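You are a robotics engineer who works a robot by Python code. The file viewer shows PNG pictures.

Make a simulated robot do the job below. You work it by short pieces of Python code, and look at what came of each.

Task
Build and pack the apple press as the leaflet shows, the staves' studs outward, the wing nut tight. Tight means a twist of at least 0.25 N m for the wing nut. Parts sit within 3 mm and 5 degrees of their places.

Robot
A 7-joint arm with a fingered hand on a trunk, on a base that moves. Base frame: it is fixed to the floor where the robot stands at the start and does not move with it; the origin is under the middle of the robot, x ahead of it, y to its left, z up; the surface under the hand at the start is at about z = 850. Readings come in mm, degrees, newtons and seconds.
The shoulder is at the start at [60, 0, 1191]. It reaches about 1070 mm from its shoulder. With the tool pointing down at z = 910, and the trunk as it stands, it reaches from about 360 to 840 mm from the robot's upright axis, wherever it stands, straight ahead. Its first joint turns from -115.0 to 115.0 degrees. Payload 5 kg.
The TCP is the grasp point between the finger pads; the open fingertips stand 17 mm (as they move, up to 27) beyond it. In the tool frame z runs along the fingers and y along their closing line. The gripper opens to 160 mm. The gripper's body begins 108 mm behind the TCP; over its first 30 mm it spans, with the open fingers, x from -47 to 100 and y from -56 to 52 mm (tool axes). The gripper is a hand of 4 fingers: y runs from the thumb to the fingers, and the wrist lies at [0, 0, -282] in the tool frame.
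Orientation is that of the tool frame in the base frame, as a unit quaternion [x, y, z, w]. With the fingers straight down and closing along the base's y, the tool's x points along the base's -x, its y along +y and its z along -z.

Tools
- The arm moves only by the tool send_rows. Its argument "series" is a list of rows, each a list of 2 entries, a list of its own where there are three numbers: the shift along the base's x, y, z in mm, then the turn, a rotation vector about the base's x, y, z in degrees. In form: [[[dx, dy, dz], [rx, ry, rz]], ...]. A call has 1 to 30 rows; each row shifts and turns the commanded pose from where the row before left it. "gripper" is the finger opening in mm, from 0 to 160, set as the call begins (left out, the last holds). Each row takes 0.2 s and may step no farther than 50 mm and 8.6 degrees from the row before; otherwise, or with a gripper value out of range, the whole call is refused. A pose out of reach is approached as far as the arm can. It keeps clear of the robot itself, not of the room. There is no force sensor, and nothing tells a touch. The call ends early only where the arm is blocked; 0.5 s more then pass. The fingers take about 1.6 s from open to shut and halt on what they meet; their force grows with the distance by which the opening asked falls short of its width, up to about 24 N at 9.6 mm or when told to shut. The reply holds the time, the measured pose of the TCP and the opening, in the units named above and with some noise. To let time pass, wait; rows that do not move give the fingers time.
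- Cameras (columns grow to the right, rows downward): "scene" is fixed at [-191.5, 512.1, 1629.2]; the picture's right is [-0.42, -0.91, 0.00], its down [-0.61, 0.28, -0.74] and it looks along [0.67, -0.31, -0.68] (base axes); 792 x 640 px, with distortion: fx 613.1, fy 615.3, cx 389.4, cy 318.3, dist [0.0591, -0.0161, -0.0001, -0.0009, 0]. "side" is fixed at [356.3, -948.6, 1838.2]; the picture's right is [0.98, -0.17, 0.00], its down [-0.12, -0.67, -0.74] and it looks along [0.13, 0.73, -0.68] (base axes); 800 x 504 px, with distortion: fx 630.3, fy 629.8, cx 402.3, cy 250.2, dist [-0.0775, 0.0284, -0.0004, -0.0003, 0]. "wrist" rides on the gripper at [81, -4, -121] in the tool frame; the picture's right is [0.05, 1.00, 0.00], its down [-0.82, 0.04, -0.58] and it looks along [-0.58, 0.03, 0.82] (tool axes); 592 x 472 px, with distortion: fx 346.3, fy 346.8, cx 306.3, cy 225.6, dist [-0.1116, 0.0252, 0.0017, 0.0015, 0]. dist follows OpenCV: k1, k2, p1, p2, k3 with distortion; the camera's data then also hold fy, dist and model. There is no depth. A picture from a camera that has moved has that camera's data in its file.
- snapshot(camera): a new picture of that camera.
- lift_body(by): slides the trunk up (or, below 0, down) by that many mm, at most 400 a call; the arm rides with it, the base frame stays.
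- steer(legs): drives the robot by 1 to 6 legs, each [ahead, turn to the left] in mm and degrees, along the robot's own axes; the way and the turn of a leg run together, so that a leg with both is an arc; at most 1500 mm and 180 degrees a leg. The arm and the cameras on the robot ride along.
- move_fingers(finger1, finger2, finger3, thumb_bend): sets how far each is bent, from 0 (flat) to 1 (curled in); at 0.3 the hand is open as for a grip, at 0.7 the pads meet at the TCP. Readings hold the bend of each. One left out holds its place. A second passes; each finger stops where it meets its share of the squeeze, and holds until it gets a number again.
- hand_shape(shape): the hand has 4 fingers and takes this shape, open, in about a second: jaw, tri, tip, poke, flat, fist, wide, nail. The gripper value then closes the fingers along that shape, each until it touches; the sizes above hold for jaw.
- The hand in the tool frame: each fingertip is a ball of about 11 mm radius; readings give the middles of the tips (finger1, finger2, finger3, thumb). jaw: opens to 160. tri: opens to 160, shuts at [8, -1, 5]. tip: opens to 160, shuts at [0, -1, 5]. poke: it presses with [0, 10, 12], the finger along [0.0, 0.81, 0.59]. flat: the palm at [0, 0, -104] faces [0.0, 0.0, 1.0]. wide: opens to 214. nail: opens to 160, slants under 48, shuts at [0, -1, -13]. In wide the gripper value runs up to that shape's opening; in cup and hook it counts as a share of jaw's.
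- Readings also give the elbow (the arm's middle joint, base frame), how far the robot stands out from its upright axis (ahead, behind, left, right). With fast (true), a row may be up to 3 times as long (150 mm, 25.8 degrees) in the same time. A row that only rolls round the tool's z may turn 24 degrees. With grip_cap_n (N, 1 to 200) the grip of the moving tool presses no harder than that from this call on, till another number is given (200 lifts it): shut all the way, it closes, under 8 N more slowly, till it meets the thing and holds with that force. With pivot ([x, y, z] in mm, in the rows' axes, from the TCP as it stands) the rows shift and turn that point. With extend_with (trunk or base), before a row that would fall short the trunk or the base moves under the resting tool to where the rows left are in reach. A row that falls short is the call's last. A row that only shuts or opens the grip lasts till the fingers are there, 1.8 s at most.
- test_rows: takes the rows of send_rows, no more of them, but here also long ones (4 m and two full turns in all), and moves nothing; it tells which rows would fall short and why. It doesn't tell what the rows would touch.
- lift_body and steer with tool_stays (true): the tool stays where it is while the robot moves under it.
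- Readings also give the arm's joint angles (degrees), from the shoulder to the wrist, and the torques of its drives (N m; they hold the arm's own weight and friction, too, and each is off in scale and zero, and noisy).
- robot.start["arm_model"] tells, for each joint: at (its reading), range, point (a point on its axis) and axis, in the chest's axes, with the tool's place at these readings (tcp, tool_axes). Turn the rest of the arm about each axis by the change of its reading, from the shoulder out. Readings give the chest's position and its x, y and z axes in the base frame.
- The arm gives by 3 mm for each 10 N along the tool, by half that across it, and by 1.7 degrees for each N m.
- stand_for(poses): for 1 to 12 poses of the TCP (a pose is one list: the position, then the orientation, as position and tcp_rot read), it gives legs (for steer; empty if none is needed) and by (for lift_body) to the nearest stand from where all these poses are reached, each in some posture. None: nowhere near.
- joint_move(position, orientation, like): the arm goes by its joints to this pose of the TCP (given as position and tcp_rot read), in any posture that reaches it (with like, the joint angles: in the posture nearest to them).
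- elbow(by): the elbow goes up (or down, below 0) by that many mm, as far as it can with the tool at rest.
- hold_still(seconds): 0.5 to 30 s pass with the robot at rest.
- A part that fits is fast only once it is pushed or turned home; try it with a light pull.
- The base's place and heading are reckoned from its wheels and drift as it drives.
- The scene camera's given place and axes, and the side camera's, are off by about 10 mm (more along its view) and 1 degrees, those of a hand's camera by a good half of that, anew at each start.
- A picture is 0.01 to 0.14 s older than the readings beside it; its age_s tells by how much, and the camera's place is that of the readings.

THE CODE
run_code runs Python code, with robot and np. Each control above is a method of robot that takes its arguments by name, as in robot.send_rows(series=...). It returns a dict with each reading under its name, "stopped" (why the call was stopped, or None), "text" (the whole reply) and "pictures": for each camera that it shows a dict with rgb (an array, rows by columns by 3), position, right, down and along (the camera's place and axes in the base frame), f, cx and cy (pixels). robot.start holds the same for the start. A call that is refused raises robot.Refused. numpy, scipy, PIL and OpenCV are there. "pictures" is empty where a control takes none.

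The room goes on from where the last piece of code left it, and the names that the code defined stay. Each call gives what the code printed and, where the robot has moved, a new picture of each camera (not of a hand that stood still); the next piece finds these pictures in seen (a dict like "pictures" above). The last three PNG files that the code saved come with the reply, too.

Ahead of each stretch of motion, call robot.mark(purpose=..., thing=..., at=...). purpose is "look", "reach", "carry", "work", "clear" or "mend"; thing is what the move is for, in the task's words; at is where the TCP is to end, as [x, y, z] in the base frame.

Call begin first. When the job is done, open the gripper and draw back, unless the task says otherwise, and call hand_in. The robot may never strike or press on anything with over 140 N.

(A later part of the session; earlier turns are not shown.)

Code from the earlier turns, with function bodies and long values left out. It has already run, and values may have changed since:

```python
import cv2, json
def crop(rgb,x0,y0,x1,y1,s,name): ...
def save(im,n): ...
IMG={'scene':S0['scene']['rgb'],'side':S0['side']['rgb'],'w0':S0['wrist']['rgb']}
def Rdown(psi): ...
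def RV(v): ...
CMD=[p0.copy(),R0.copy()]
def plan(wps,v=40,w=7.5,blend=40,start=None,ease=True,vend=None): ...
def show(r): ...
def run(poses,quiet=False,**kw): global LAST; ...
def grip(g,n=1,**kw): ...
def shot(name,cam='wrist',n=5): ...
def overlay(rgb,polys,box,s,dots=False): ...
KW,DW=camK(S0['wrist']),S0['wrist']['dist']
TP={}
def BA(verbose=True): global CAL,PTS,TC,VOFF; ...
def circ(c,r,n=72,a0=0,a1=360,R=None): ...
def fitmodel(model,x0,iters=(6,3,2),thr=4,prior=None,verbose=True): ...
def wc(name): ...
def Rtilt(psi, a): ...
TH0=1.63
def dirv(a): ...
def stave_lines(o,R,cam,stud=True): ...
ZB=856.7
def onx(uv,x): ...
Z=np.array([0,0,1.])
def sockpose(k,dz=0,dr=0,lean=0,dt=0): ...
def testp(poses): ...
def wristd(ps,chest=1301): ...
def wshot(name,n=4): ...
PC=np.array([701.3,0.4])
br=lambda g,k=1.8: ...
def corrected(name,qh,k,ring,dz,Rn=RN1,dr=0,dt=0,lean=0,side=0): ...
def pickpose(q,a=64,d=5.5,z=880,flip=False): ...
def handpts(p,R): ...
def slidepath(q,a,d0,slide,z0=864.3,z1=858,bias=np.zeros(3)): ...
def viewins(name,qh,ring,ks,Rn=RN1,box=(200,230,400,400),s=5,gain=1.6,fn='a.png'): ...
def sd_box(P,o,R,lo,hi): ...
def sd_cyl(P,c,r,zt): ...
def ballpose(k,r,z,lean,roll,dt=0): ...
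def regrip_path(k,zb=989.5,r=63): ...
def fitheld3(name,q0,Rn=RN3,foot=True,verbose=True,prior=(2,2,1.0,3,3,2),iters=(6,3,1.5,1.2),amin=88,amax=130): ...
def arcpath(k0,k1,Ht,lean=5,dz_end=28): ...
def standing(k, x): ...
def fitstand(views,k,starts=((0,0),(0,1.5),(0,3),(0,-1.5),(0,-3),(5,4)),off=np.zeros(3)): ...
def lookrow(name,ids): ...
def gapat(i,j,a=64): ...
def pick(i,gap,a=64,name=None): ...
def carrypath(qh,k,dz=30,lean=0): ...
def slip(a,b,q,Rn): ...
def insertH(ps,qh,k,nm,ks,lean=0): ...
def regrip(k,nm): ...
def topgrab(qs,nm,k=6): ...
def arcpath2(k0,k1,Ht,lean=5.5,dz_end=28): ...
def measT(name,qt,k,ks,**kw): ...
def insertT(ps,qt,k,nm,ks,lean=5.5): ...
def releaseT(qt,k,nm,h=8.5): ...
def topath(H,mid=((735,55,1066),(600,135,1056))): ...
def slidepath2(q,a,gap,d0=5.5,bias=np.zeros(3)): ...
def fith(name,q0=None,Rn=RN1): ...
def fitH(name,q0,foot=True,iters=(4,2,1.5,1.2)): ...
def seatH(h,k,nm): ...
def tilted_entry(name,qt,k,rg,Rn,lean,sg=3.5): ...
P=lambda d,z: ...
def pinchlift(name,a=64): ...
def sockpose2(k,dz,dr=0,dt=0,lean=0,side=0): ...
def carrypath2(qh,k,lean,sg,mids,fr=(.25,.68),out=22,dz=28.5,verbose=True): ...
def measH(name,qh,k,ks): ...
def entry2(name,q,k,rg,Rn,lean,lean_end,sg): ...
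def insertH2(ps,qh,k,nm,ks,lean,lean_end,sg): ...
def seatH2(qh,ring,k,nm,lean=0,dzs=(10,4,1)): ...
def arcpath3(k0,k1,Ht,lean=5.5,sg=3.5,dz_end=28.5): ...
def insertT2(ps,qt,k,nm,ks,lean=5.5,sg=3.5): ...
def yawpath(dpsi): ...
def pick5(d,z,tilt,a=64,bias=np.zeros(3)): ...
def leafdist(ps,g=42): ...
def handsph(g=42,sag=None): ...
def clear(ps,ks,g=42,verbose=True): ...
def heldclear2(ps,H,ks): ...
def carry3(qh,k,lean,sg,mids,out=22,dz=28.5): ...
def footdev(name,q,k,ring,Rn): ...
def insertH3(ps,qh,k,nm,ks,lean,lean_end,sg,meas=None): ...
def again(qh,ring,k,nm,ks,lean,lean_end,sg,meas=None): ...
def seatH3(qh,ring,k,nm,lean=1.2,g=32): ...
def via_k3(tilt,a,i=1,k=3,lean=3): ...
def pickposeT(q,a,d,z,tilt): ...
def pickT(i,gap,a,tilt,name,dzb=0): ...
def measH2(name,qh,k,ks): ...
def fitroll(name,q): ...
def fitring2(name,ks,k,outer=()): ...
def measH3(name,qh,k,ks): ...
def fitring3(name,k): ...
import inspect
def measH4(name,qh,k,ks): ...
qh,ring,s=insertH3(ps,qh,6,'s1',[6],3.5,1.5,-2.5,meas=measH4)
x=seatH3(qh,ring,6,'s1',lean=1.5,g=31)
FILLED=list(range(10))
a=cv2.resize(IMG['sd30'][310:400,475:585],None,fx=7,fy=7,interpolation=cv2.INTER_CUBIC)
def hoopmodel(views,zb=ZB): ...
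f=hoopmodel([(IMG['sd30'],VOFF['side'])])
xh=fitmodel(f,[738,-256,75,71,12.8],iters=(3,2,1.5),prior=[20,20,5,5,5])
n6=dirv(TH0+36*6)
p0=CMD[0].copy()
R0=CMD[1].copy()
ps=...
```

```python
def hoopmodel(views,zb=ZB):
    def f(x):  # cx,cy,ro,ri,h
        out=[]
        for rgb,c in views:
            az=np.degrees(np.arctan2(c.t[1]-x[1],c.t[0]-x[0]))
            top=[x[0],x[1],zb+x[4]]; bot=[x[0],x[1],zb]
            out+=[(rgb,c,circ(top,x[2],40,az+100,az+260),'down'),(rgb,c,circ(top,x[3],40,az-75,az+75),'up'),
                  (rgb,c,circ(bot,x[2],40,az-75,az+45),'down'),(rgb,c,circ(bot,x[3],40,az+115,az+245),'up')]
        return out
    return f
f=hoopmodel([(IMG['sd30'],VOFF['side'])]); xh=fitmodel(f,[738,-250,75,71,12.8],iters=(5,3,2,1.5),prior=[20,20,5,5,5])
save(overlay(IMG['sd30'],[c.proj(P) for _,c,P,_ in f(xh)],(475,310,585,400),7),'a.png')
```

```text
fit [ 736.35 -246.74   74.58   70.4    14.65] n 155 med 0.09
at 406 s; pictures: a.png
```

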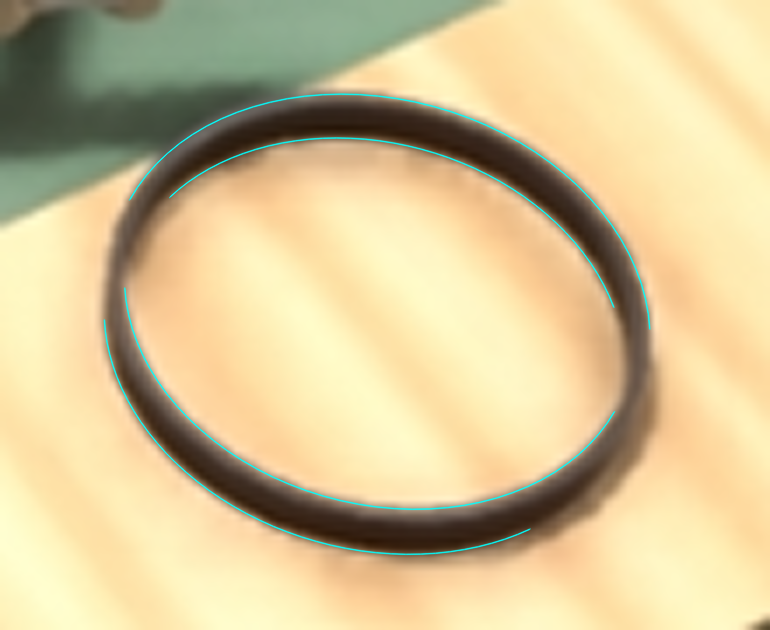

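```python
ps=plan([(p0+n6*34+Z*4,R0),(np.array([640,-140,970.]),Rtilt(-52,-50)),(np.array([737,-250,925.]),Rdown(-52))],v=42,w=7.8,blend=30)
testp(ps); clear(ps,FILLED,g=31)
robot.mark(purpose='reach',thing='hoop',at=[737,-250,874])
run(ps)
LAST=robot.hand_shape(shape='wide'); show(LAST)
wshot('h0')
f=hoopmodel([(IMG['h0'],wc('h0'))]); xh=fitmodel(f,[737,-250,74.6,70.5,14],iters=(14,6,3,1.5),prior=[20,20,5,5,5])
save(overlay(IMG['h0'],[c.proj(P) for _,c,P,_ in f(xh)],(0,0,592,472),2),'a.png')
```

```text
every row is in reach
[('st6', 10.1, 70), ('table', 26.8, 66), ('st6', 30.0, 72), ('st6', 35.7, 72), ('st6', 45.3, 72), ('st6', 54.3, 13), ('st6', 62.4, 15), ('st6', 66.9, 15), ('st7', 69.8, 15), ('table', 67.0, 36), ('table', 63.7, 36), ('table', 60.7, 36), ('table', 57.8, 36), ('table', 55.9, 36), ('table', 55.0, 36)]
t 409.7 stop None p [ 736.4 -251.5  927.1] err [-0.6 -1.5  2.1] [-0.07  0.22  0.07] gap 30.9 
  J [12.4, 70.7, -17.3, 55.0, 1.2, 66.7, 4.6] T [-0.54, -47.29, -4.54, -11.54, 0.08, -0.16, -0.06] tips [[30.2, 121.9, -11.6], [-0.2, 26.8, -12.3], [-30.3, 123.6, -15.2], [0.0, -27.6, -13.0]]
t 410.6 stop None p [ 736.  -251.9  926.8] err [-1.  -1.9  1.8] [-0.18  0.18  0.07] gap 211.4 
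  J [12.4, 70.7, -17.3, 55.2, 1.3, 66.5, 4.6] T [-0.57, -46.66, -3.25, -11.84, -0.01, -0.17, -0.07] tips [[29.6, 114.3, -6.6], [0.3, 115.2, -8.8], [-30.1, 117.8, -12.8], [-0.2, -116.1, -12.5]]
fit [ 734.24 -248.97   75.16   70.78   15.31] n 112 med 0.09
at 411 s; pictures: scene, wrist, side, a.png
```

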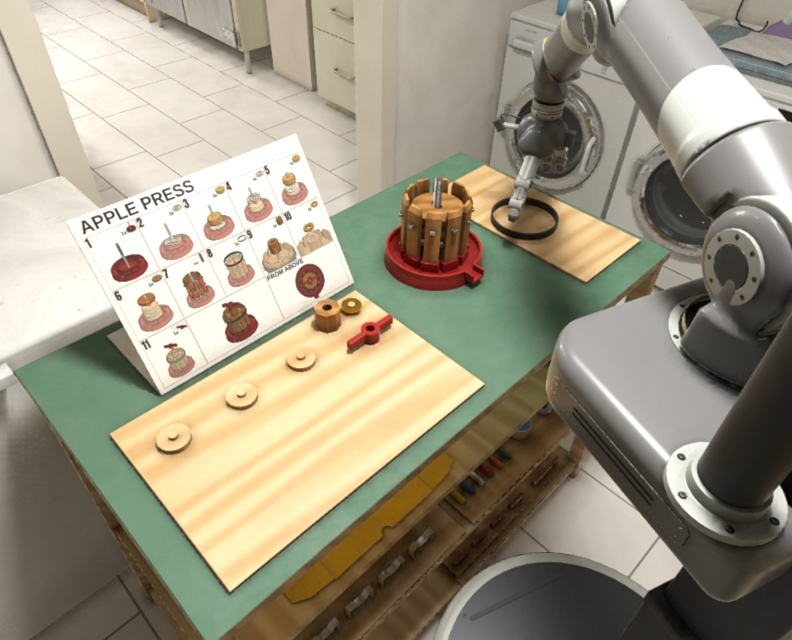

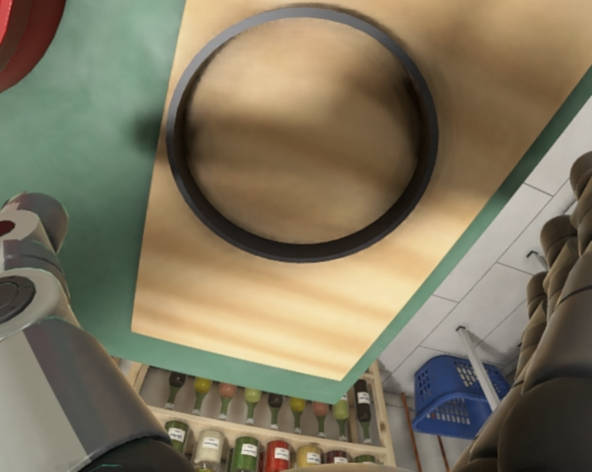

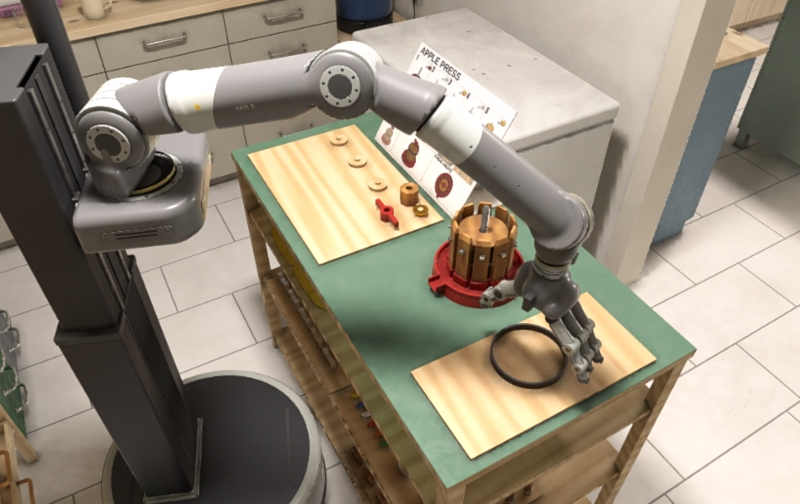

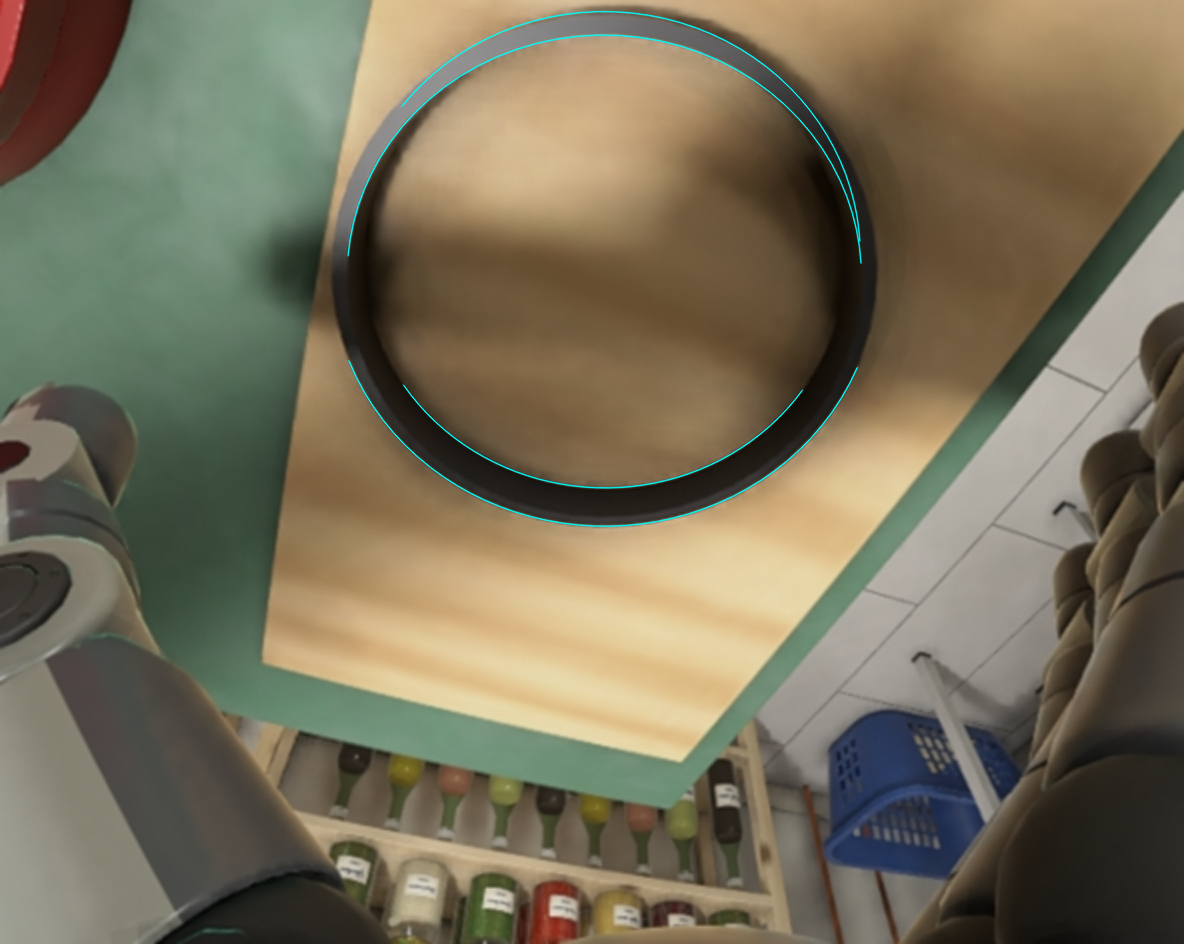

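```python
HC=xh[:2].copy(); HRO,HRI,HH=xh[2],xh[3],xh[4]
ps=plan([(np.array([HC[0]+.8,HC[1]+1.5,879.]),Rdown(-52))],v=12)
print(len(ps)); run(ps,gripper=166,grip_cap_n=10)
wshot('h1')
f=hoopmodel([(IMG['h1'],wc('h1'))]); x=fitmodel(f,xh,iters=(6,3,1.5),prior=[5,5,2,2,2])
save(overlay(IMG['h1'],[c.proj(P) for _,c,P,_ in f(x)],(0,0,592,472),2),'a.png'); print(TP['h1'][0])
```

```text
6
t 412.3 stop None p [ 735.9 -247.9  880.5] err [ 0.86 -0.43  1.5 ] [-0.18  0.18  0.07] gap 163.0 
  J [12.7, 75.2, -16.5, 53.1, 2.6, 63.3, 5.9] T [-0.18, -48.04, -3.29, -11.63, 0.07, -0.27, -0.04] tips [[30.0, 91.2, 4.6], [0.4, 90.5, 5.2], [-30.8, 93.0, 5.3], [0.4, -91.1, 3.8]]
fit [ 734.86 -248.73   75.29   70.96   15.66] n 113 med 0.09
[ 735.33 -249.03  880.26]
at 412 s; pictures: scene, wrist, side, a.png
```

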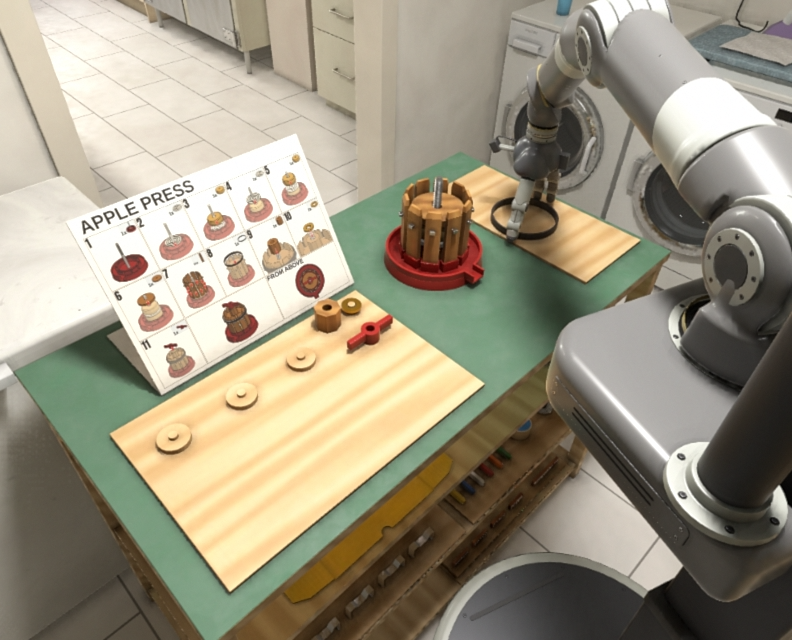

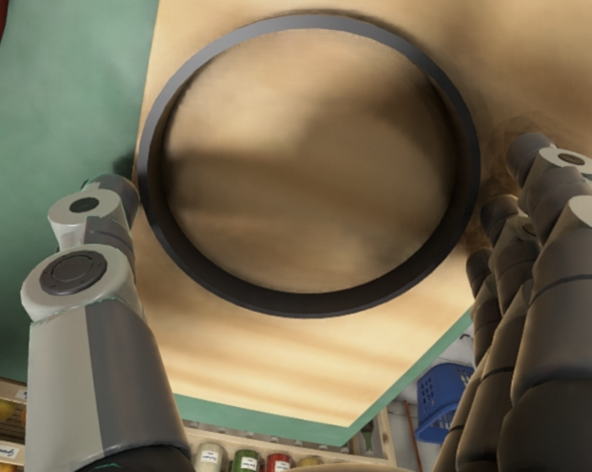

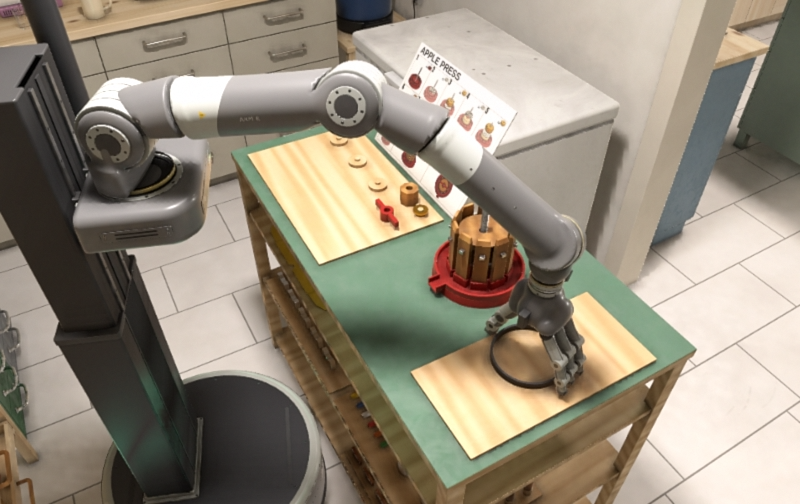

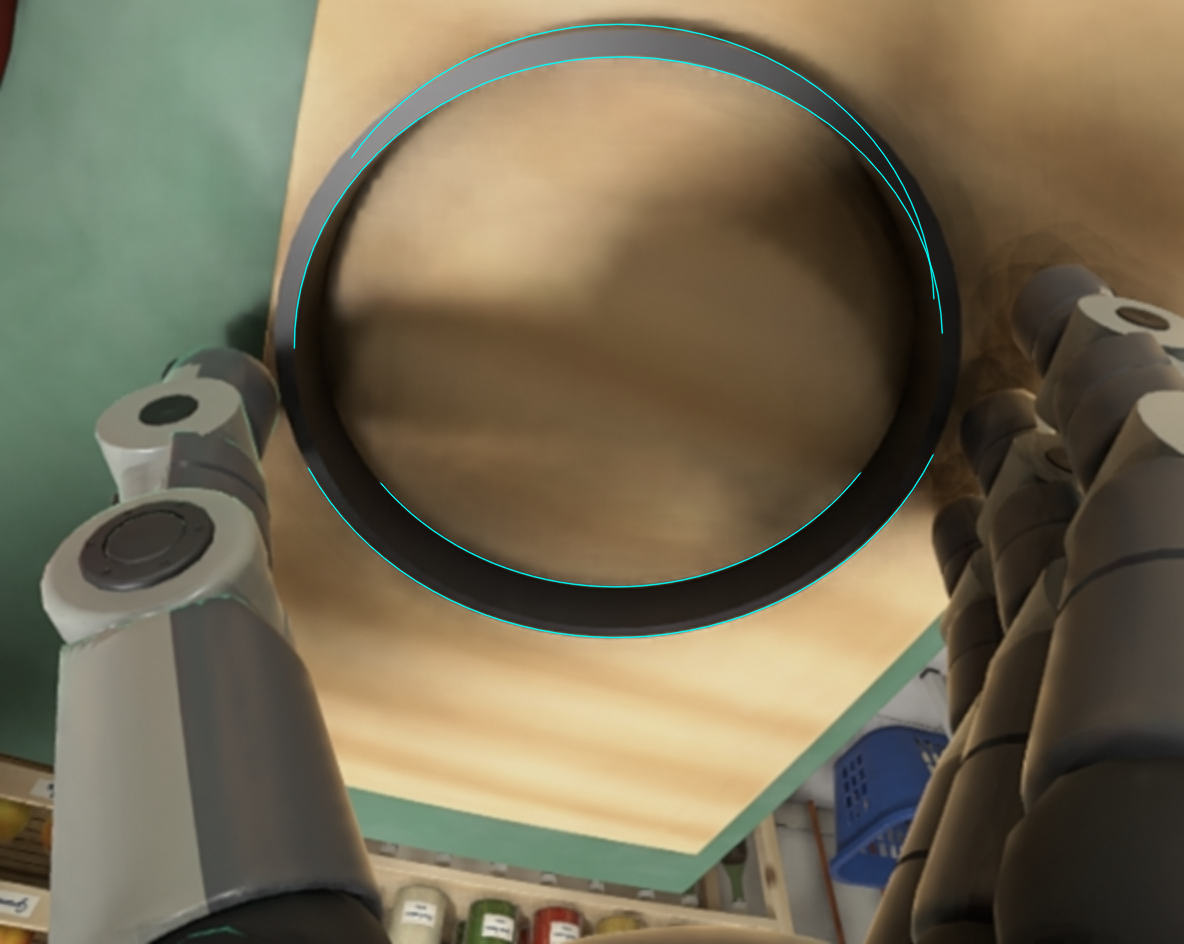

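```python
p=CMD[0]+[-.3,.2,0]
run([(np.r_[p[:2],875.5],CMD[1]),(np.r_[p[:2],873.7],CMD[1])],quiet=True)
grip(134,2,grip_cap_n=10); wshot('h2')
print(TP['h2'][0])
```

```text
t 414.1 stop None p [ 733.1 -248.8  875.2] err [-1.64 -1.53  1.5 ] [-0.18  0.18  0.07] gap 143.8 
  J [12.7, 75.6, -16.4, 53.1, 2.7, 62.9, 6.0] T [0.3, -44.32, -3.51, -10.75, -0.03, 0.05, -0.15] tips [[29.8, 77.6, 6.9], [0.2, 82.9, 6.2], [-31.1, 78.9, 6.8], [-0.3, -84.2, 5.8]]
[ 733.18 -248.37  875.9 ]
at 414 s; pictures: scene, wrist, side
```

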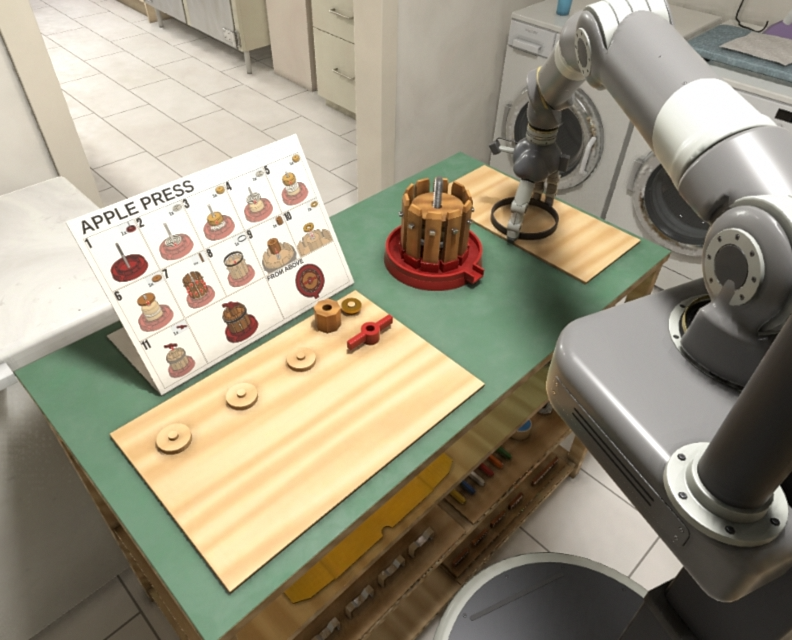

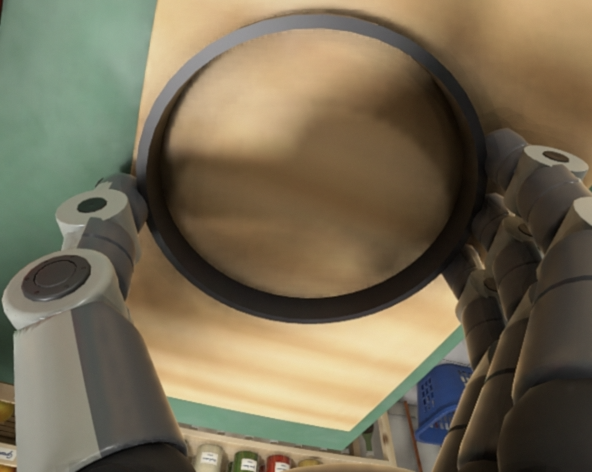

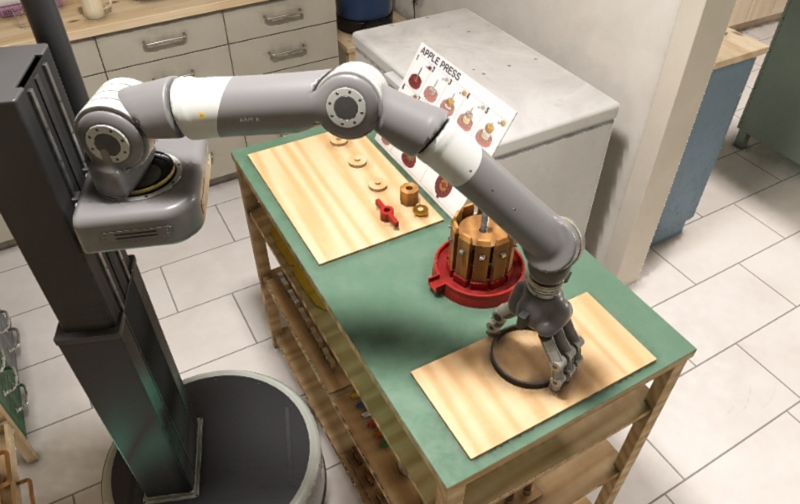

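```python
robot.mark(purpose='carry',thing='hoop',at=[701.5,0.5,988])
p=CMD[0].copy()
run([(p+Z*d,CMD[1]) for d in (4,11,22,36,46,50)])
wshot('h3')
def heldhoop(name,x0,verbose=True):
    rgb=IMG[name]; c=TC
    def f(x):  # tool x,y,z of top centre, tilt rx, ry
        R=RV([x[3],x[4],0]); top=np.array(x[:3]); bot=top+R@[0,0,HH]
        return [(rgb,c,circ(top,HRO,60,-60,60,R),'edge'),(rgb,c,circ(top,HRI,60,-60,60,R),'edge'),(rgb,c,circ(top,HRO,50,125,235,R),'edge'),(rgb,c,circ(bot,HRI,50,125,235,R),'edge')]
    x=fitmodel(f,x0,iters=(4,2.5,1.5),thr=2,prior=[3,3,3,3,3],verbose=verbose); return x,f
HRO,HRI,HH=75.25,70.9,15.7
xt2,f=heldhoop('h2',[1,-1,3.3,0,0]); xt,f=heldhoop('h3',xt2)
save(overlay(IMG['h3'],[c.proj(P) for _,c,P,_ in f(xt)],(0,0,592,472),2),'a.png')
```

```text
t 415.8 stop None p [ 733.8 -249.5  923.6] err [-0.94 -2.23 -0.1 ] [-0.18  0.18  0.07] gap 141.3 
  J [12.1, 70.2, -17.0, 56.4, 1.4, 65.5, 5.0] T [-0.32, -47.62, -4.39, -11.95, -0.08, -0.03, -0.1] tips [[29.8, 77.6, 6.9], [0.2, 82.9, 6.2], [-29.8, 78.0, 7.0], [-0.3, -84.2, 5.8]]
fit [ 0.18  0.68  4.16 -0.   -0.03] n 223 med 0.11
fit [ 0.22  0.61  3.95  0.05 -0.18] n 212 med 0.12
at 416 s; pictures: scene, wrist, side, a.png
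```

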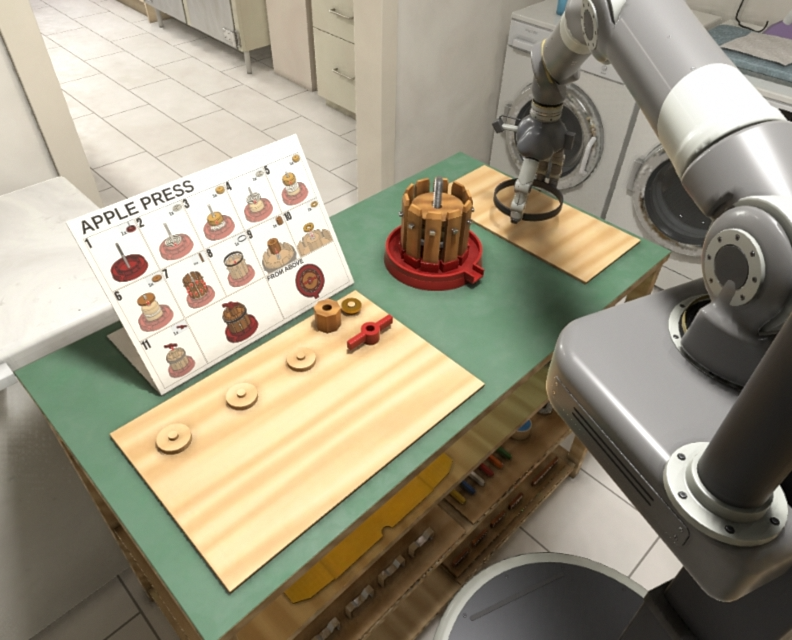

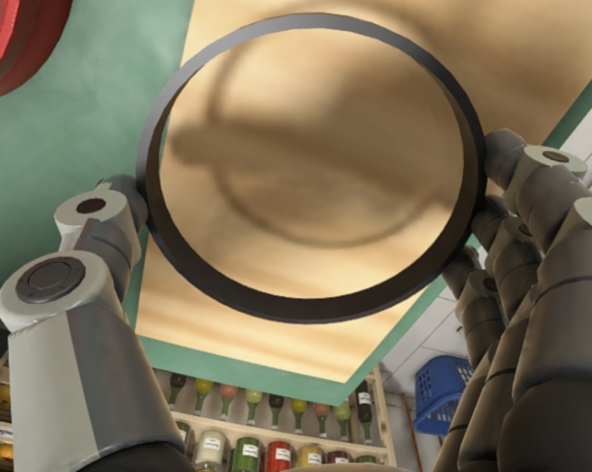

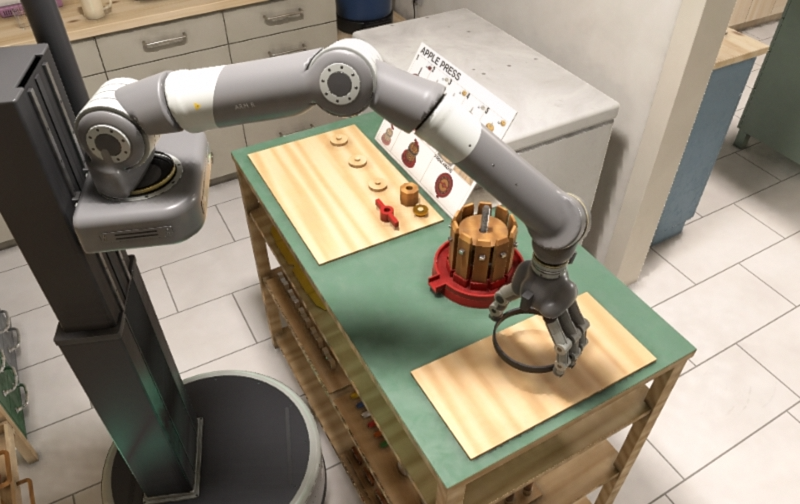

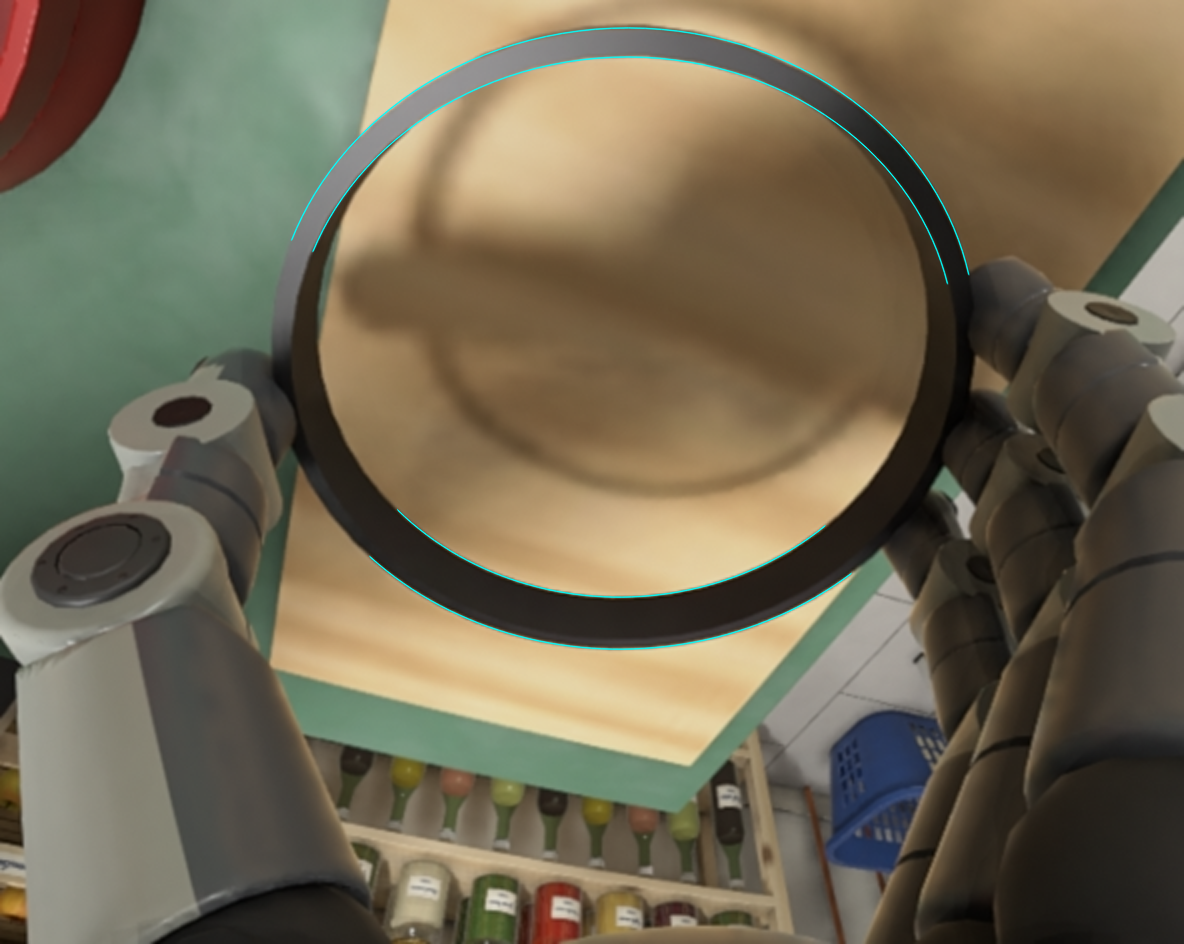

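```python
def toolray(u,v):
    d=cv2.undistortPoints(np.array([[[u,v]]],float),KW,DW)[0,0]; return TC.R@np.r_[d,1.]
for nm,uv,xx in [('thumb dip',(91,206),12),('thumb pip',(51,277),14),('f1 dip',(556,157),41)]:
    d=toolray(*uv); s=(xx-TC.t[0])/d[0]; print(nm,TC.t+s*d)
Rh=Rdown(-52)
tgt=np.array([PC[0]+.8,PC[1]+.3,0])-Rh@[xt[0],xt[1],0]
ps=plan([(np.array([728,-205,1070.]),Rh),(np.array([712,-90,1084.]),Rh),(tgt+[0,0,1082],Rh),(tgt+[0,0,1032],Rh)],v=36,blend=30)
for p,R in ps:
    d=np.hypot(*(p[:2]-PC)); print(p.round(0),'dist',round(d),'bottom',round(p[2]-20))
testp(ps)
```

```text
thumb dip [ 12.   -82.37 -17.35]
thumb pip [ 14.   -73.32 -56.75]
f1 dip [ 41.    80.46 -19.15]
[ 734. -244.  937.] dist 246 bottom 917
[ 733. -236.  963.] dist 239 bottom 943
[ 731. -227.  995.] dist 229 bottom 975
[ 730. -217. 1027.] dist 220 bottom 1007
[ 728. -206. 1057.] dist 208 bottom 1037
[ 725. -182. 1072.] dist 184 bottom 1052
[ 720. -149. 1077.] dist 151 bottom 1057
[ 716. -116. 1081.] dist 118 bottom 1061
[ 711.  -83. 1083.] dist 84 bottom 1063
[ 707.  -50. 1083.] dist 50 bottom 1063
[ 704.  -17. 1082.] dist 17 bottom 1062
[ 702.    0. 1065.] dist 0 bottom 1045
[ 702.    1. 1043.] dist 1 bottom 1023
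[ 702.    1. 1032.] dist 1 bottom 1012
every row is in reach
at 416 s; pictures: scene, wrist, side
```

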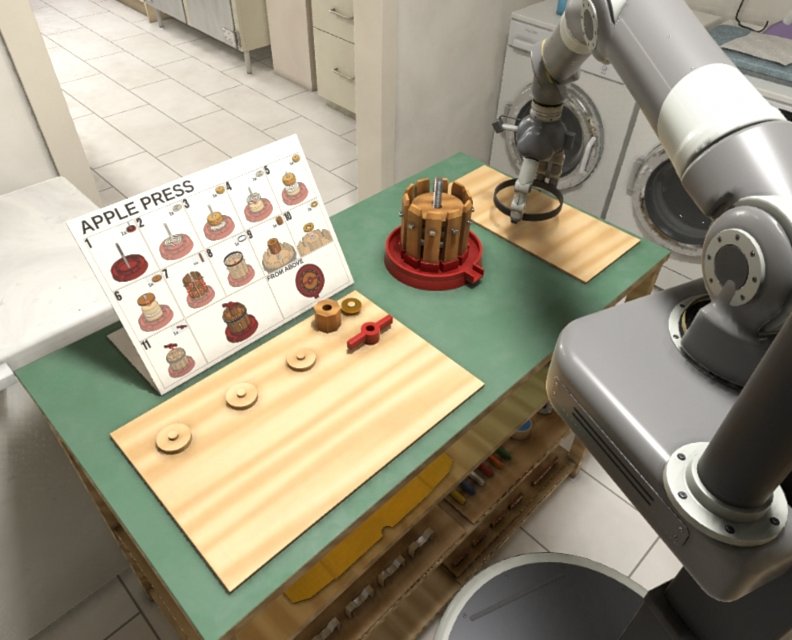

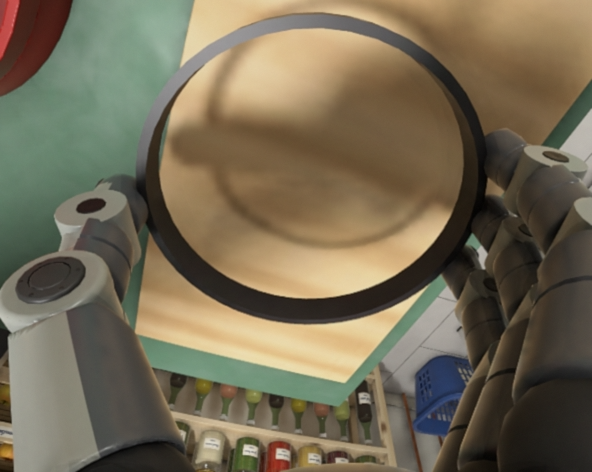

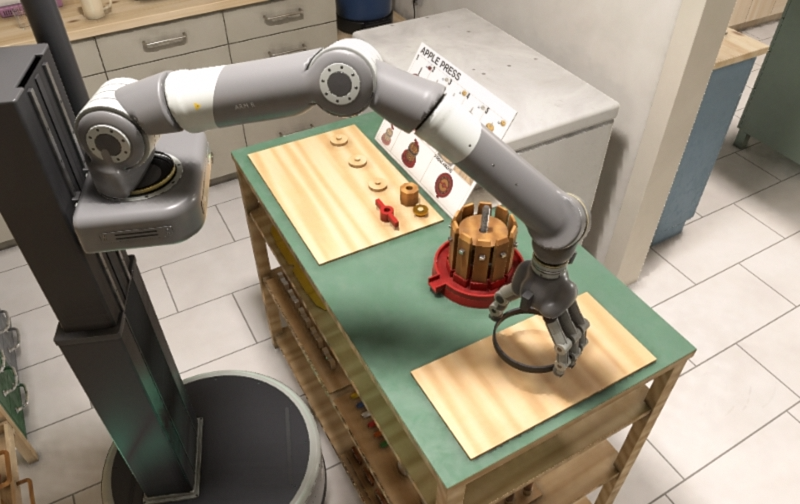

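```python
run(ps); wshot('h4')
xt,f=heldhoop('h4',xt)
c=wc('h4')
L=[c.proj(circ([*PC,979.5],52)),c.proj(circ([*PC,1042.7],5))]
for k in range(10): L+=stave_lines(*sockpose(k),c)
save(overlay(br('h4',1.3),L,(100,0,520,340),3),'a.png'); print(TP['h4'][0])
```

```text
t 419.2 stop None p [ 700.     0.7 1031.3] err [-1.55 -0.35 -0.7 ] [ 0.29  0.22 -0.08] gap 140.0 
  J [-11.6, 48.9, -17.9, 81.8, 0.9, 61.0, 24.3] T [-0.72, -42.03, -4.1, -11.7, 0.08, -0.25, -0.1] tips [[30.4, 78.5, 5.9], [-0.6, 82.3, 6.8], [-29.8, 78.0, 7.0], [-0.3, -84.2, 5.8]]
fit [0.26 0.12 3.48 0.08 0.6 ] n 212 med 0.11
[ 700.06   -0.07 1032.4 ]
at 419 s; pictures: scene, wrist, side, a.png
```

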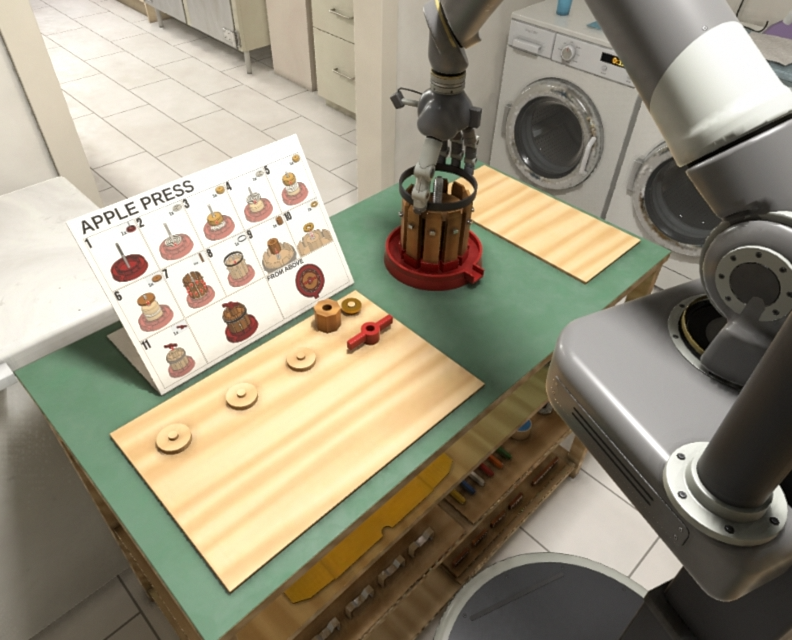

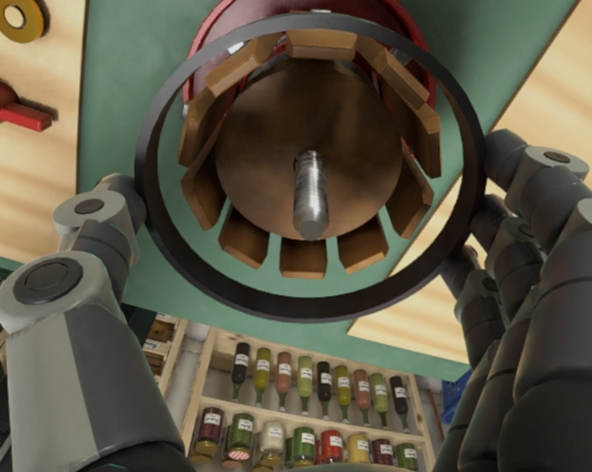

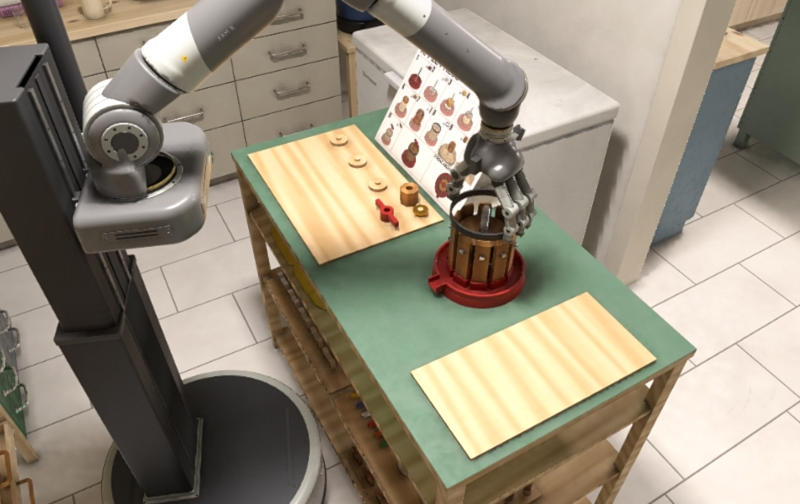

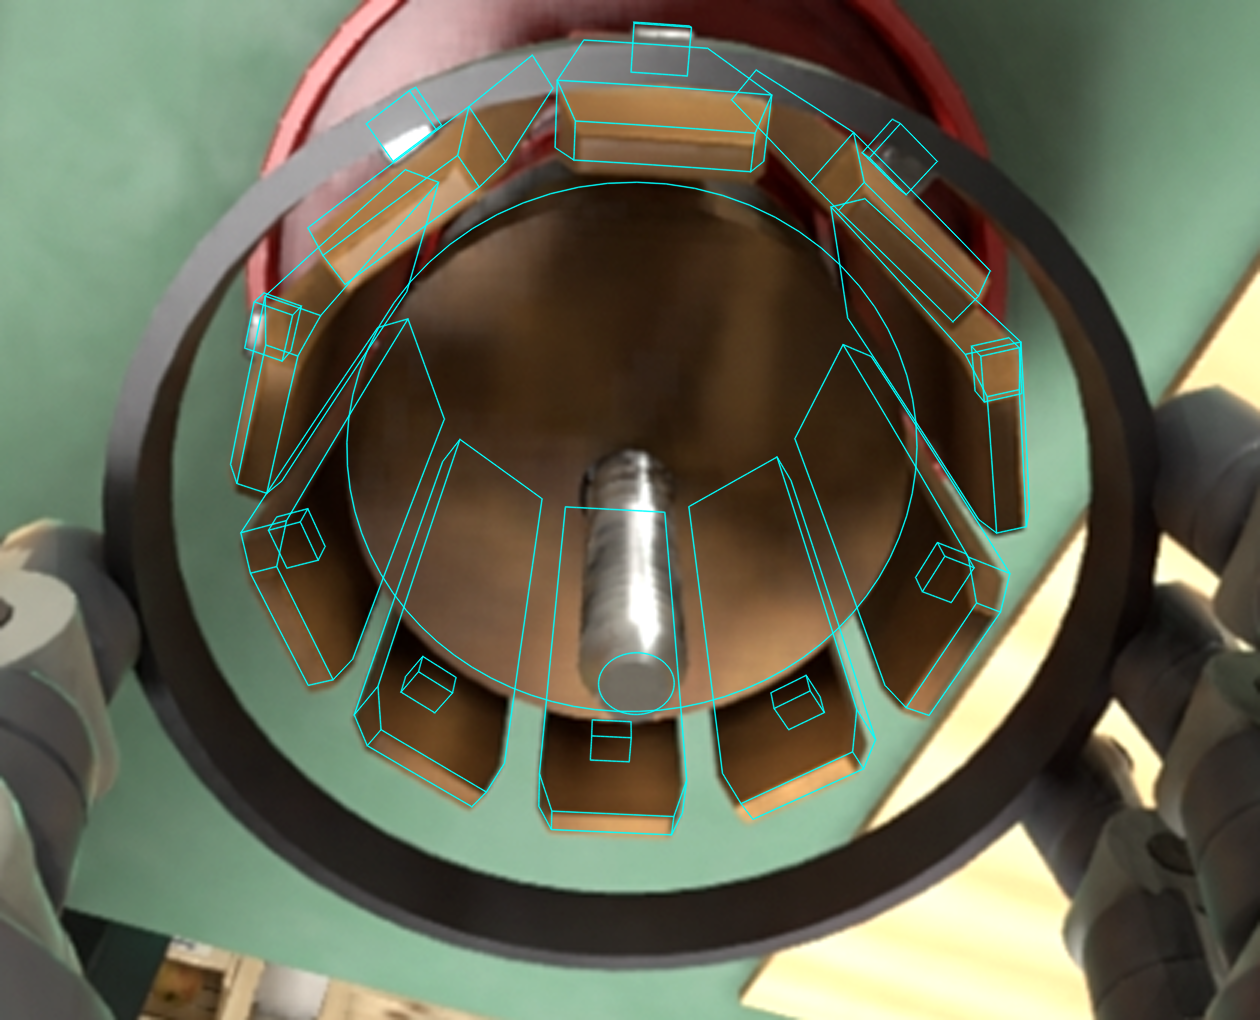

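```python
p=CMD[0]+[.6,.6,0]
run([(np.r_[p[:2],z],CMD[1]) for z in (1026,1018,1011,1004,997,992,989,987.8)]); wshot('h5')
x5,f=heldhoop('h5',xt)
c=wc('h5'); pt,Rt=TP['h5']; print('tool',pt,'hoop bottom centre',pt+Rt@(x5[:3]+[0,0,HH]))
L=[c.proj(circ([*PC,1042.7],5))]
for k in range(10): L+=stave_lines(*sockpose(k),c)
save(overlay(br('h5',1.3),L,(100,0,520,380),3),'a.png')
shot('sd31','side'); crop(IMG['sd31'],420,160,560,310,7,'b.png')
```

```text
t 421.1 stop None p [700.3   1.9 987.6] err [-1.85  0.25 -0.2 ] [ 0.29  0.22 -0.08] gap 140.3 
  J [-10.9, 52.9, -16.8, 81.6, 3.3, 56.4, 25.2] T [-0.82, -42.78, -4.47, -11.22, -0.01, -0.15, -0.13] tips [[29.7, 78.1, 6.9], [0.1, 83.6, 5.7], [-29.8, 78.0, 7.0], [-0.3, -84.2, 5.8]]
fit [ 0.28  0.23  3.75  0.06 -0.16] n 158 med 0.22
tool [700.78   1.43 988.35] hoop bottom centre [701.1    1.51 968.91]
at 421 s; pictures: scene, wrist, side, a.png, b.png
```

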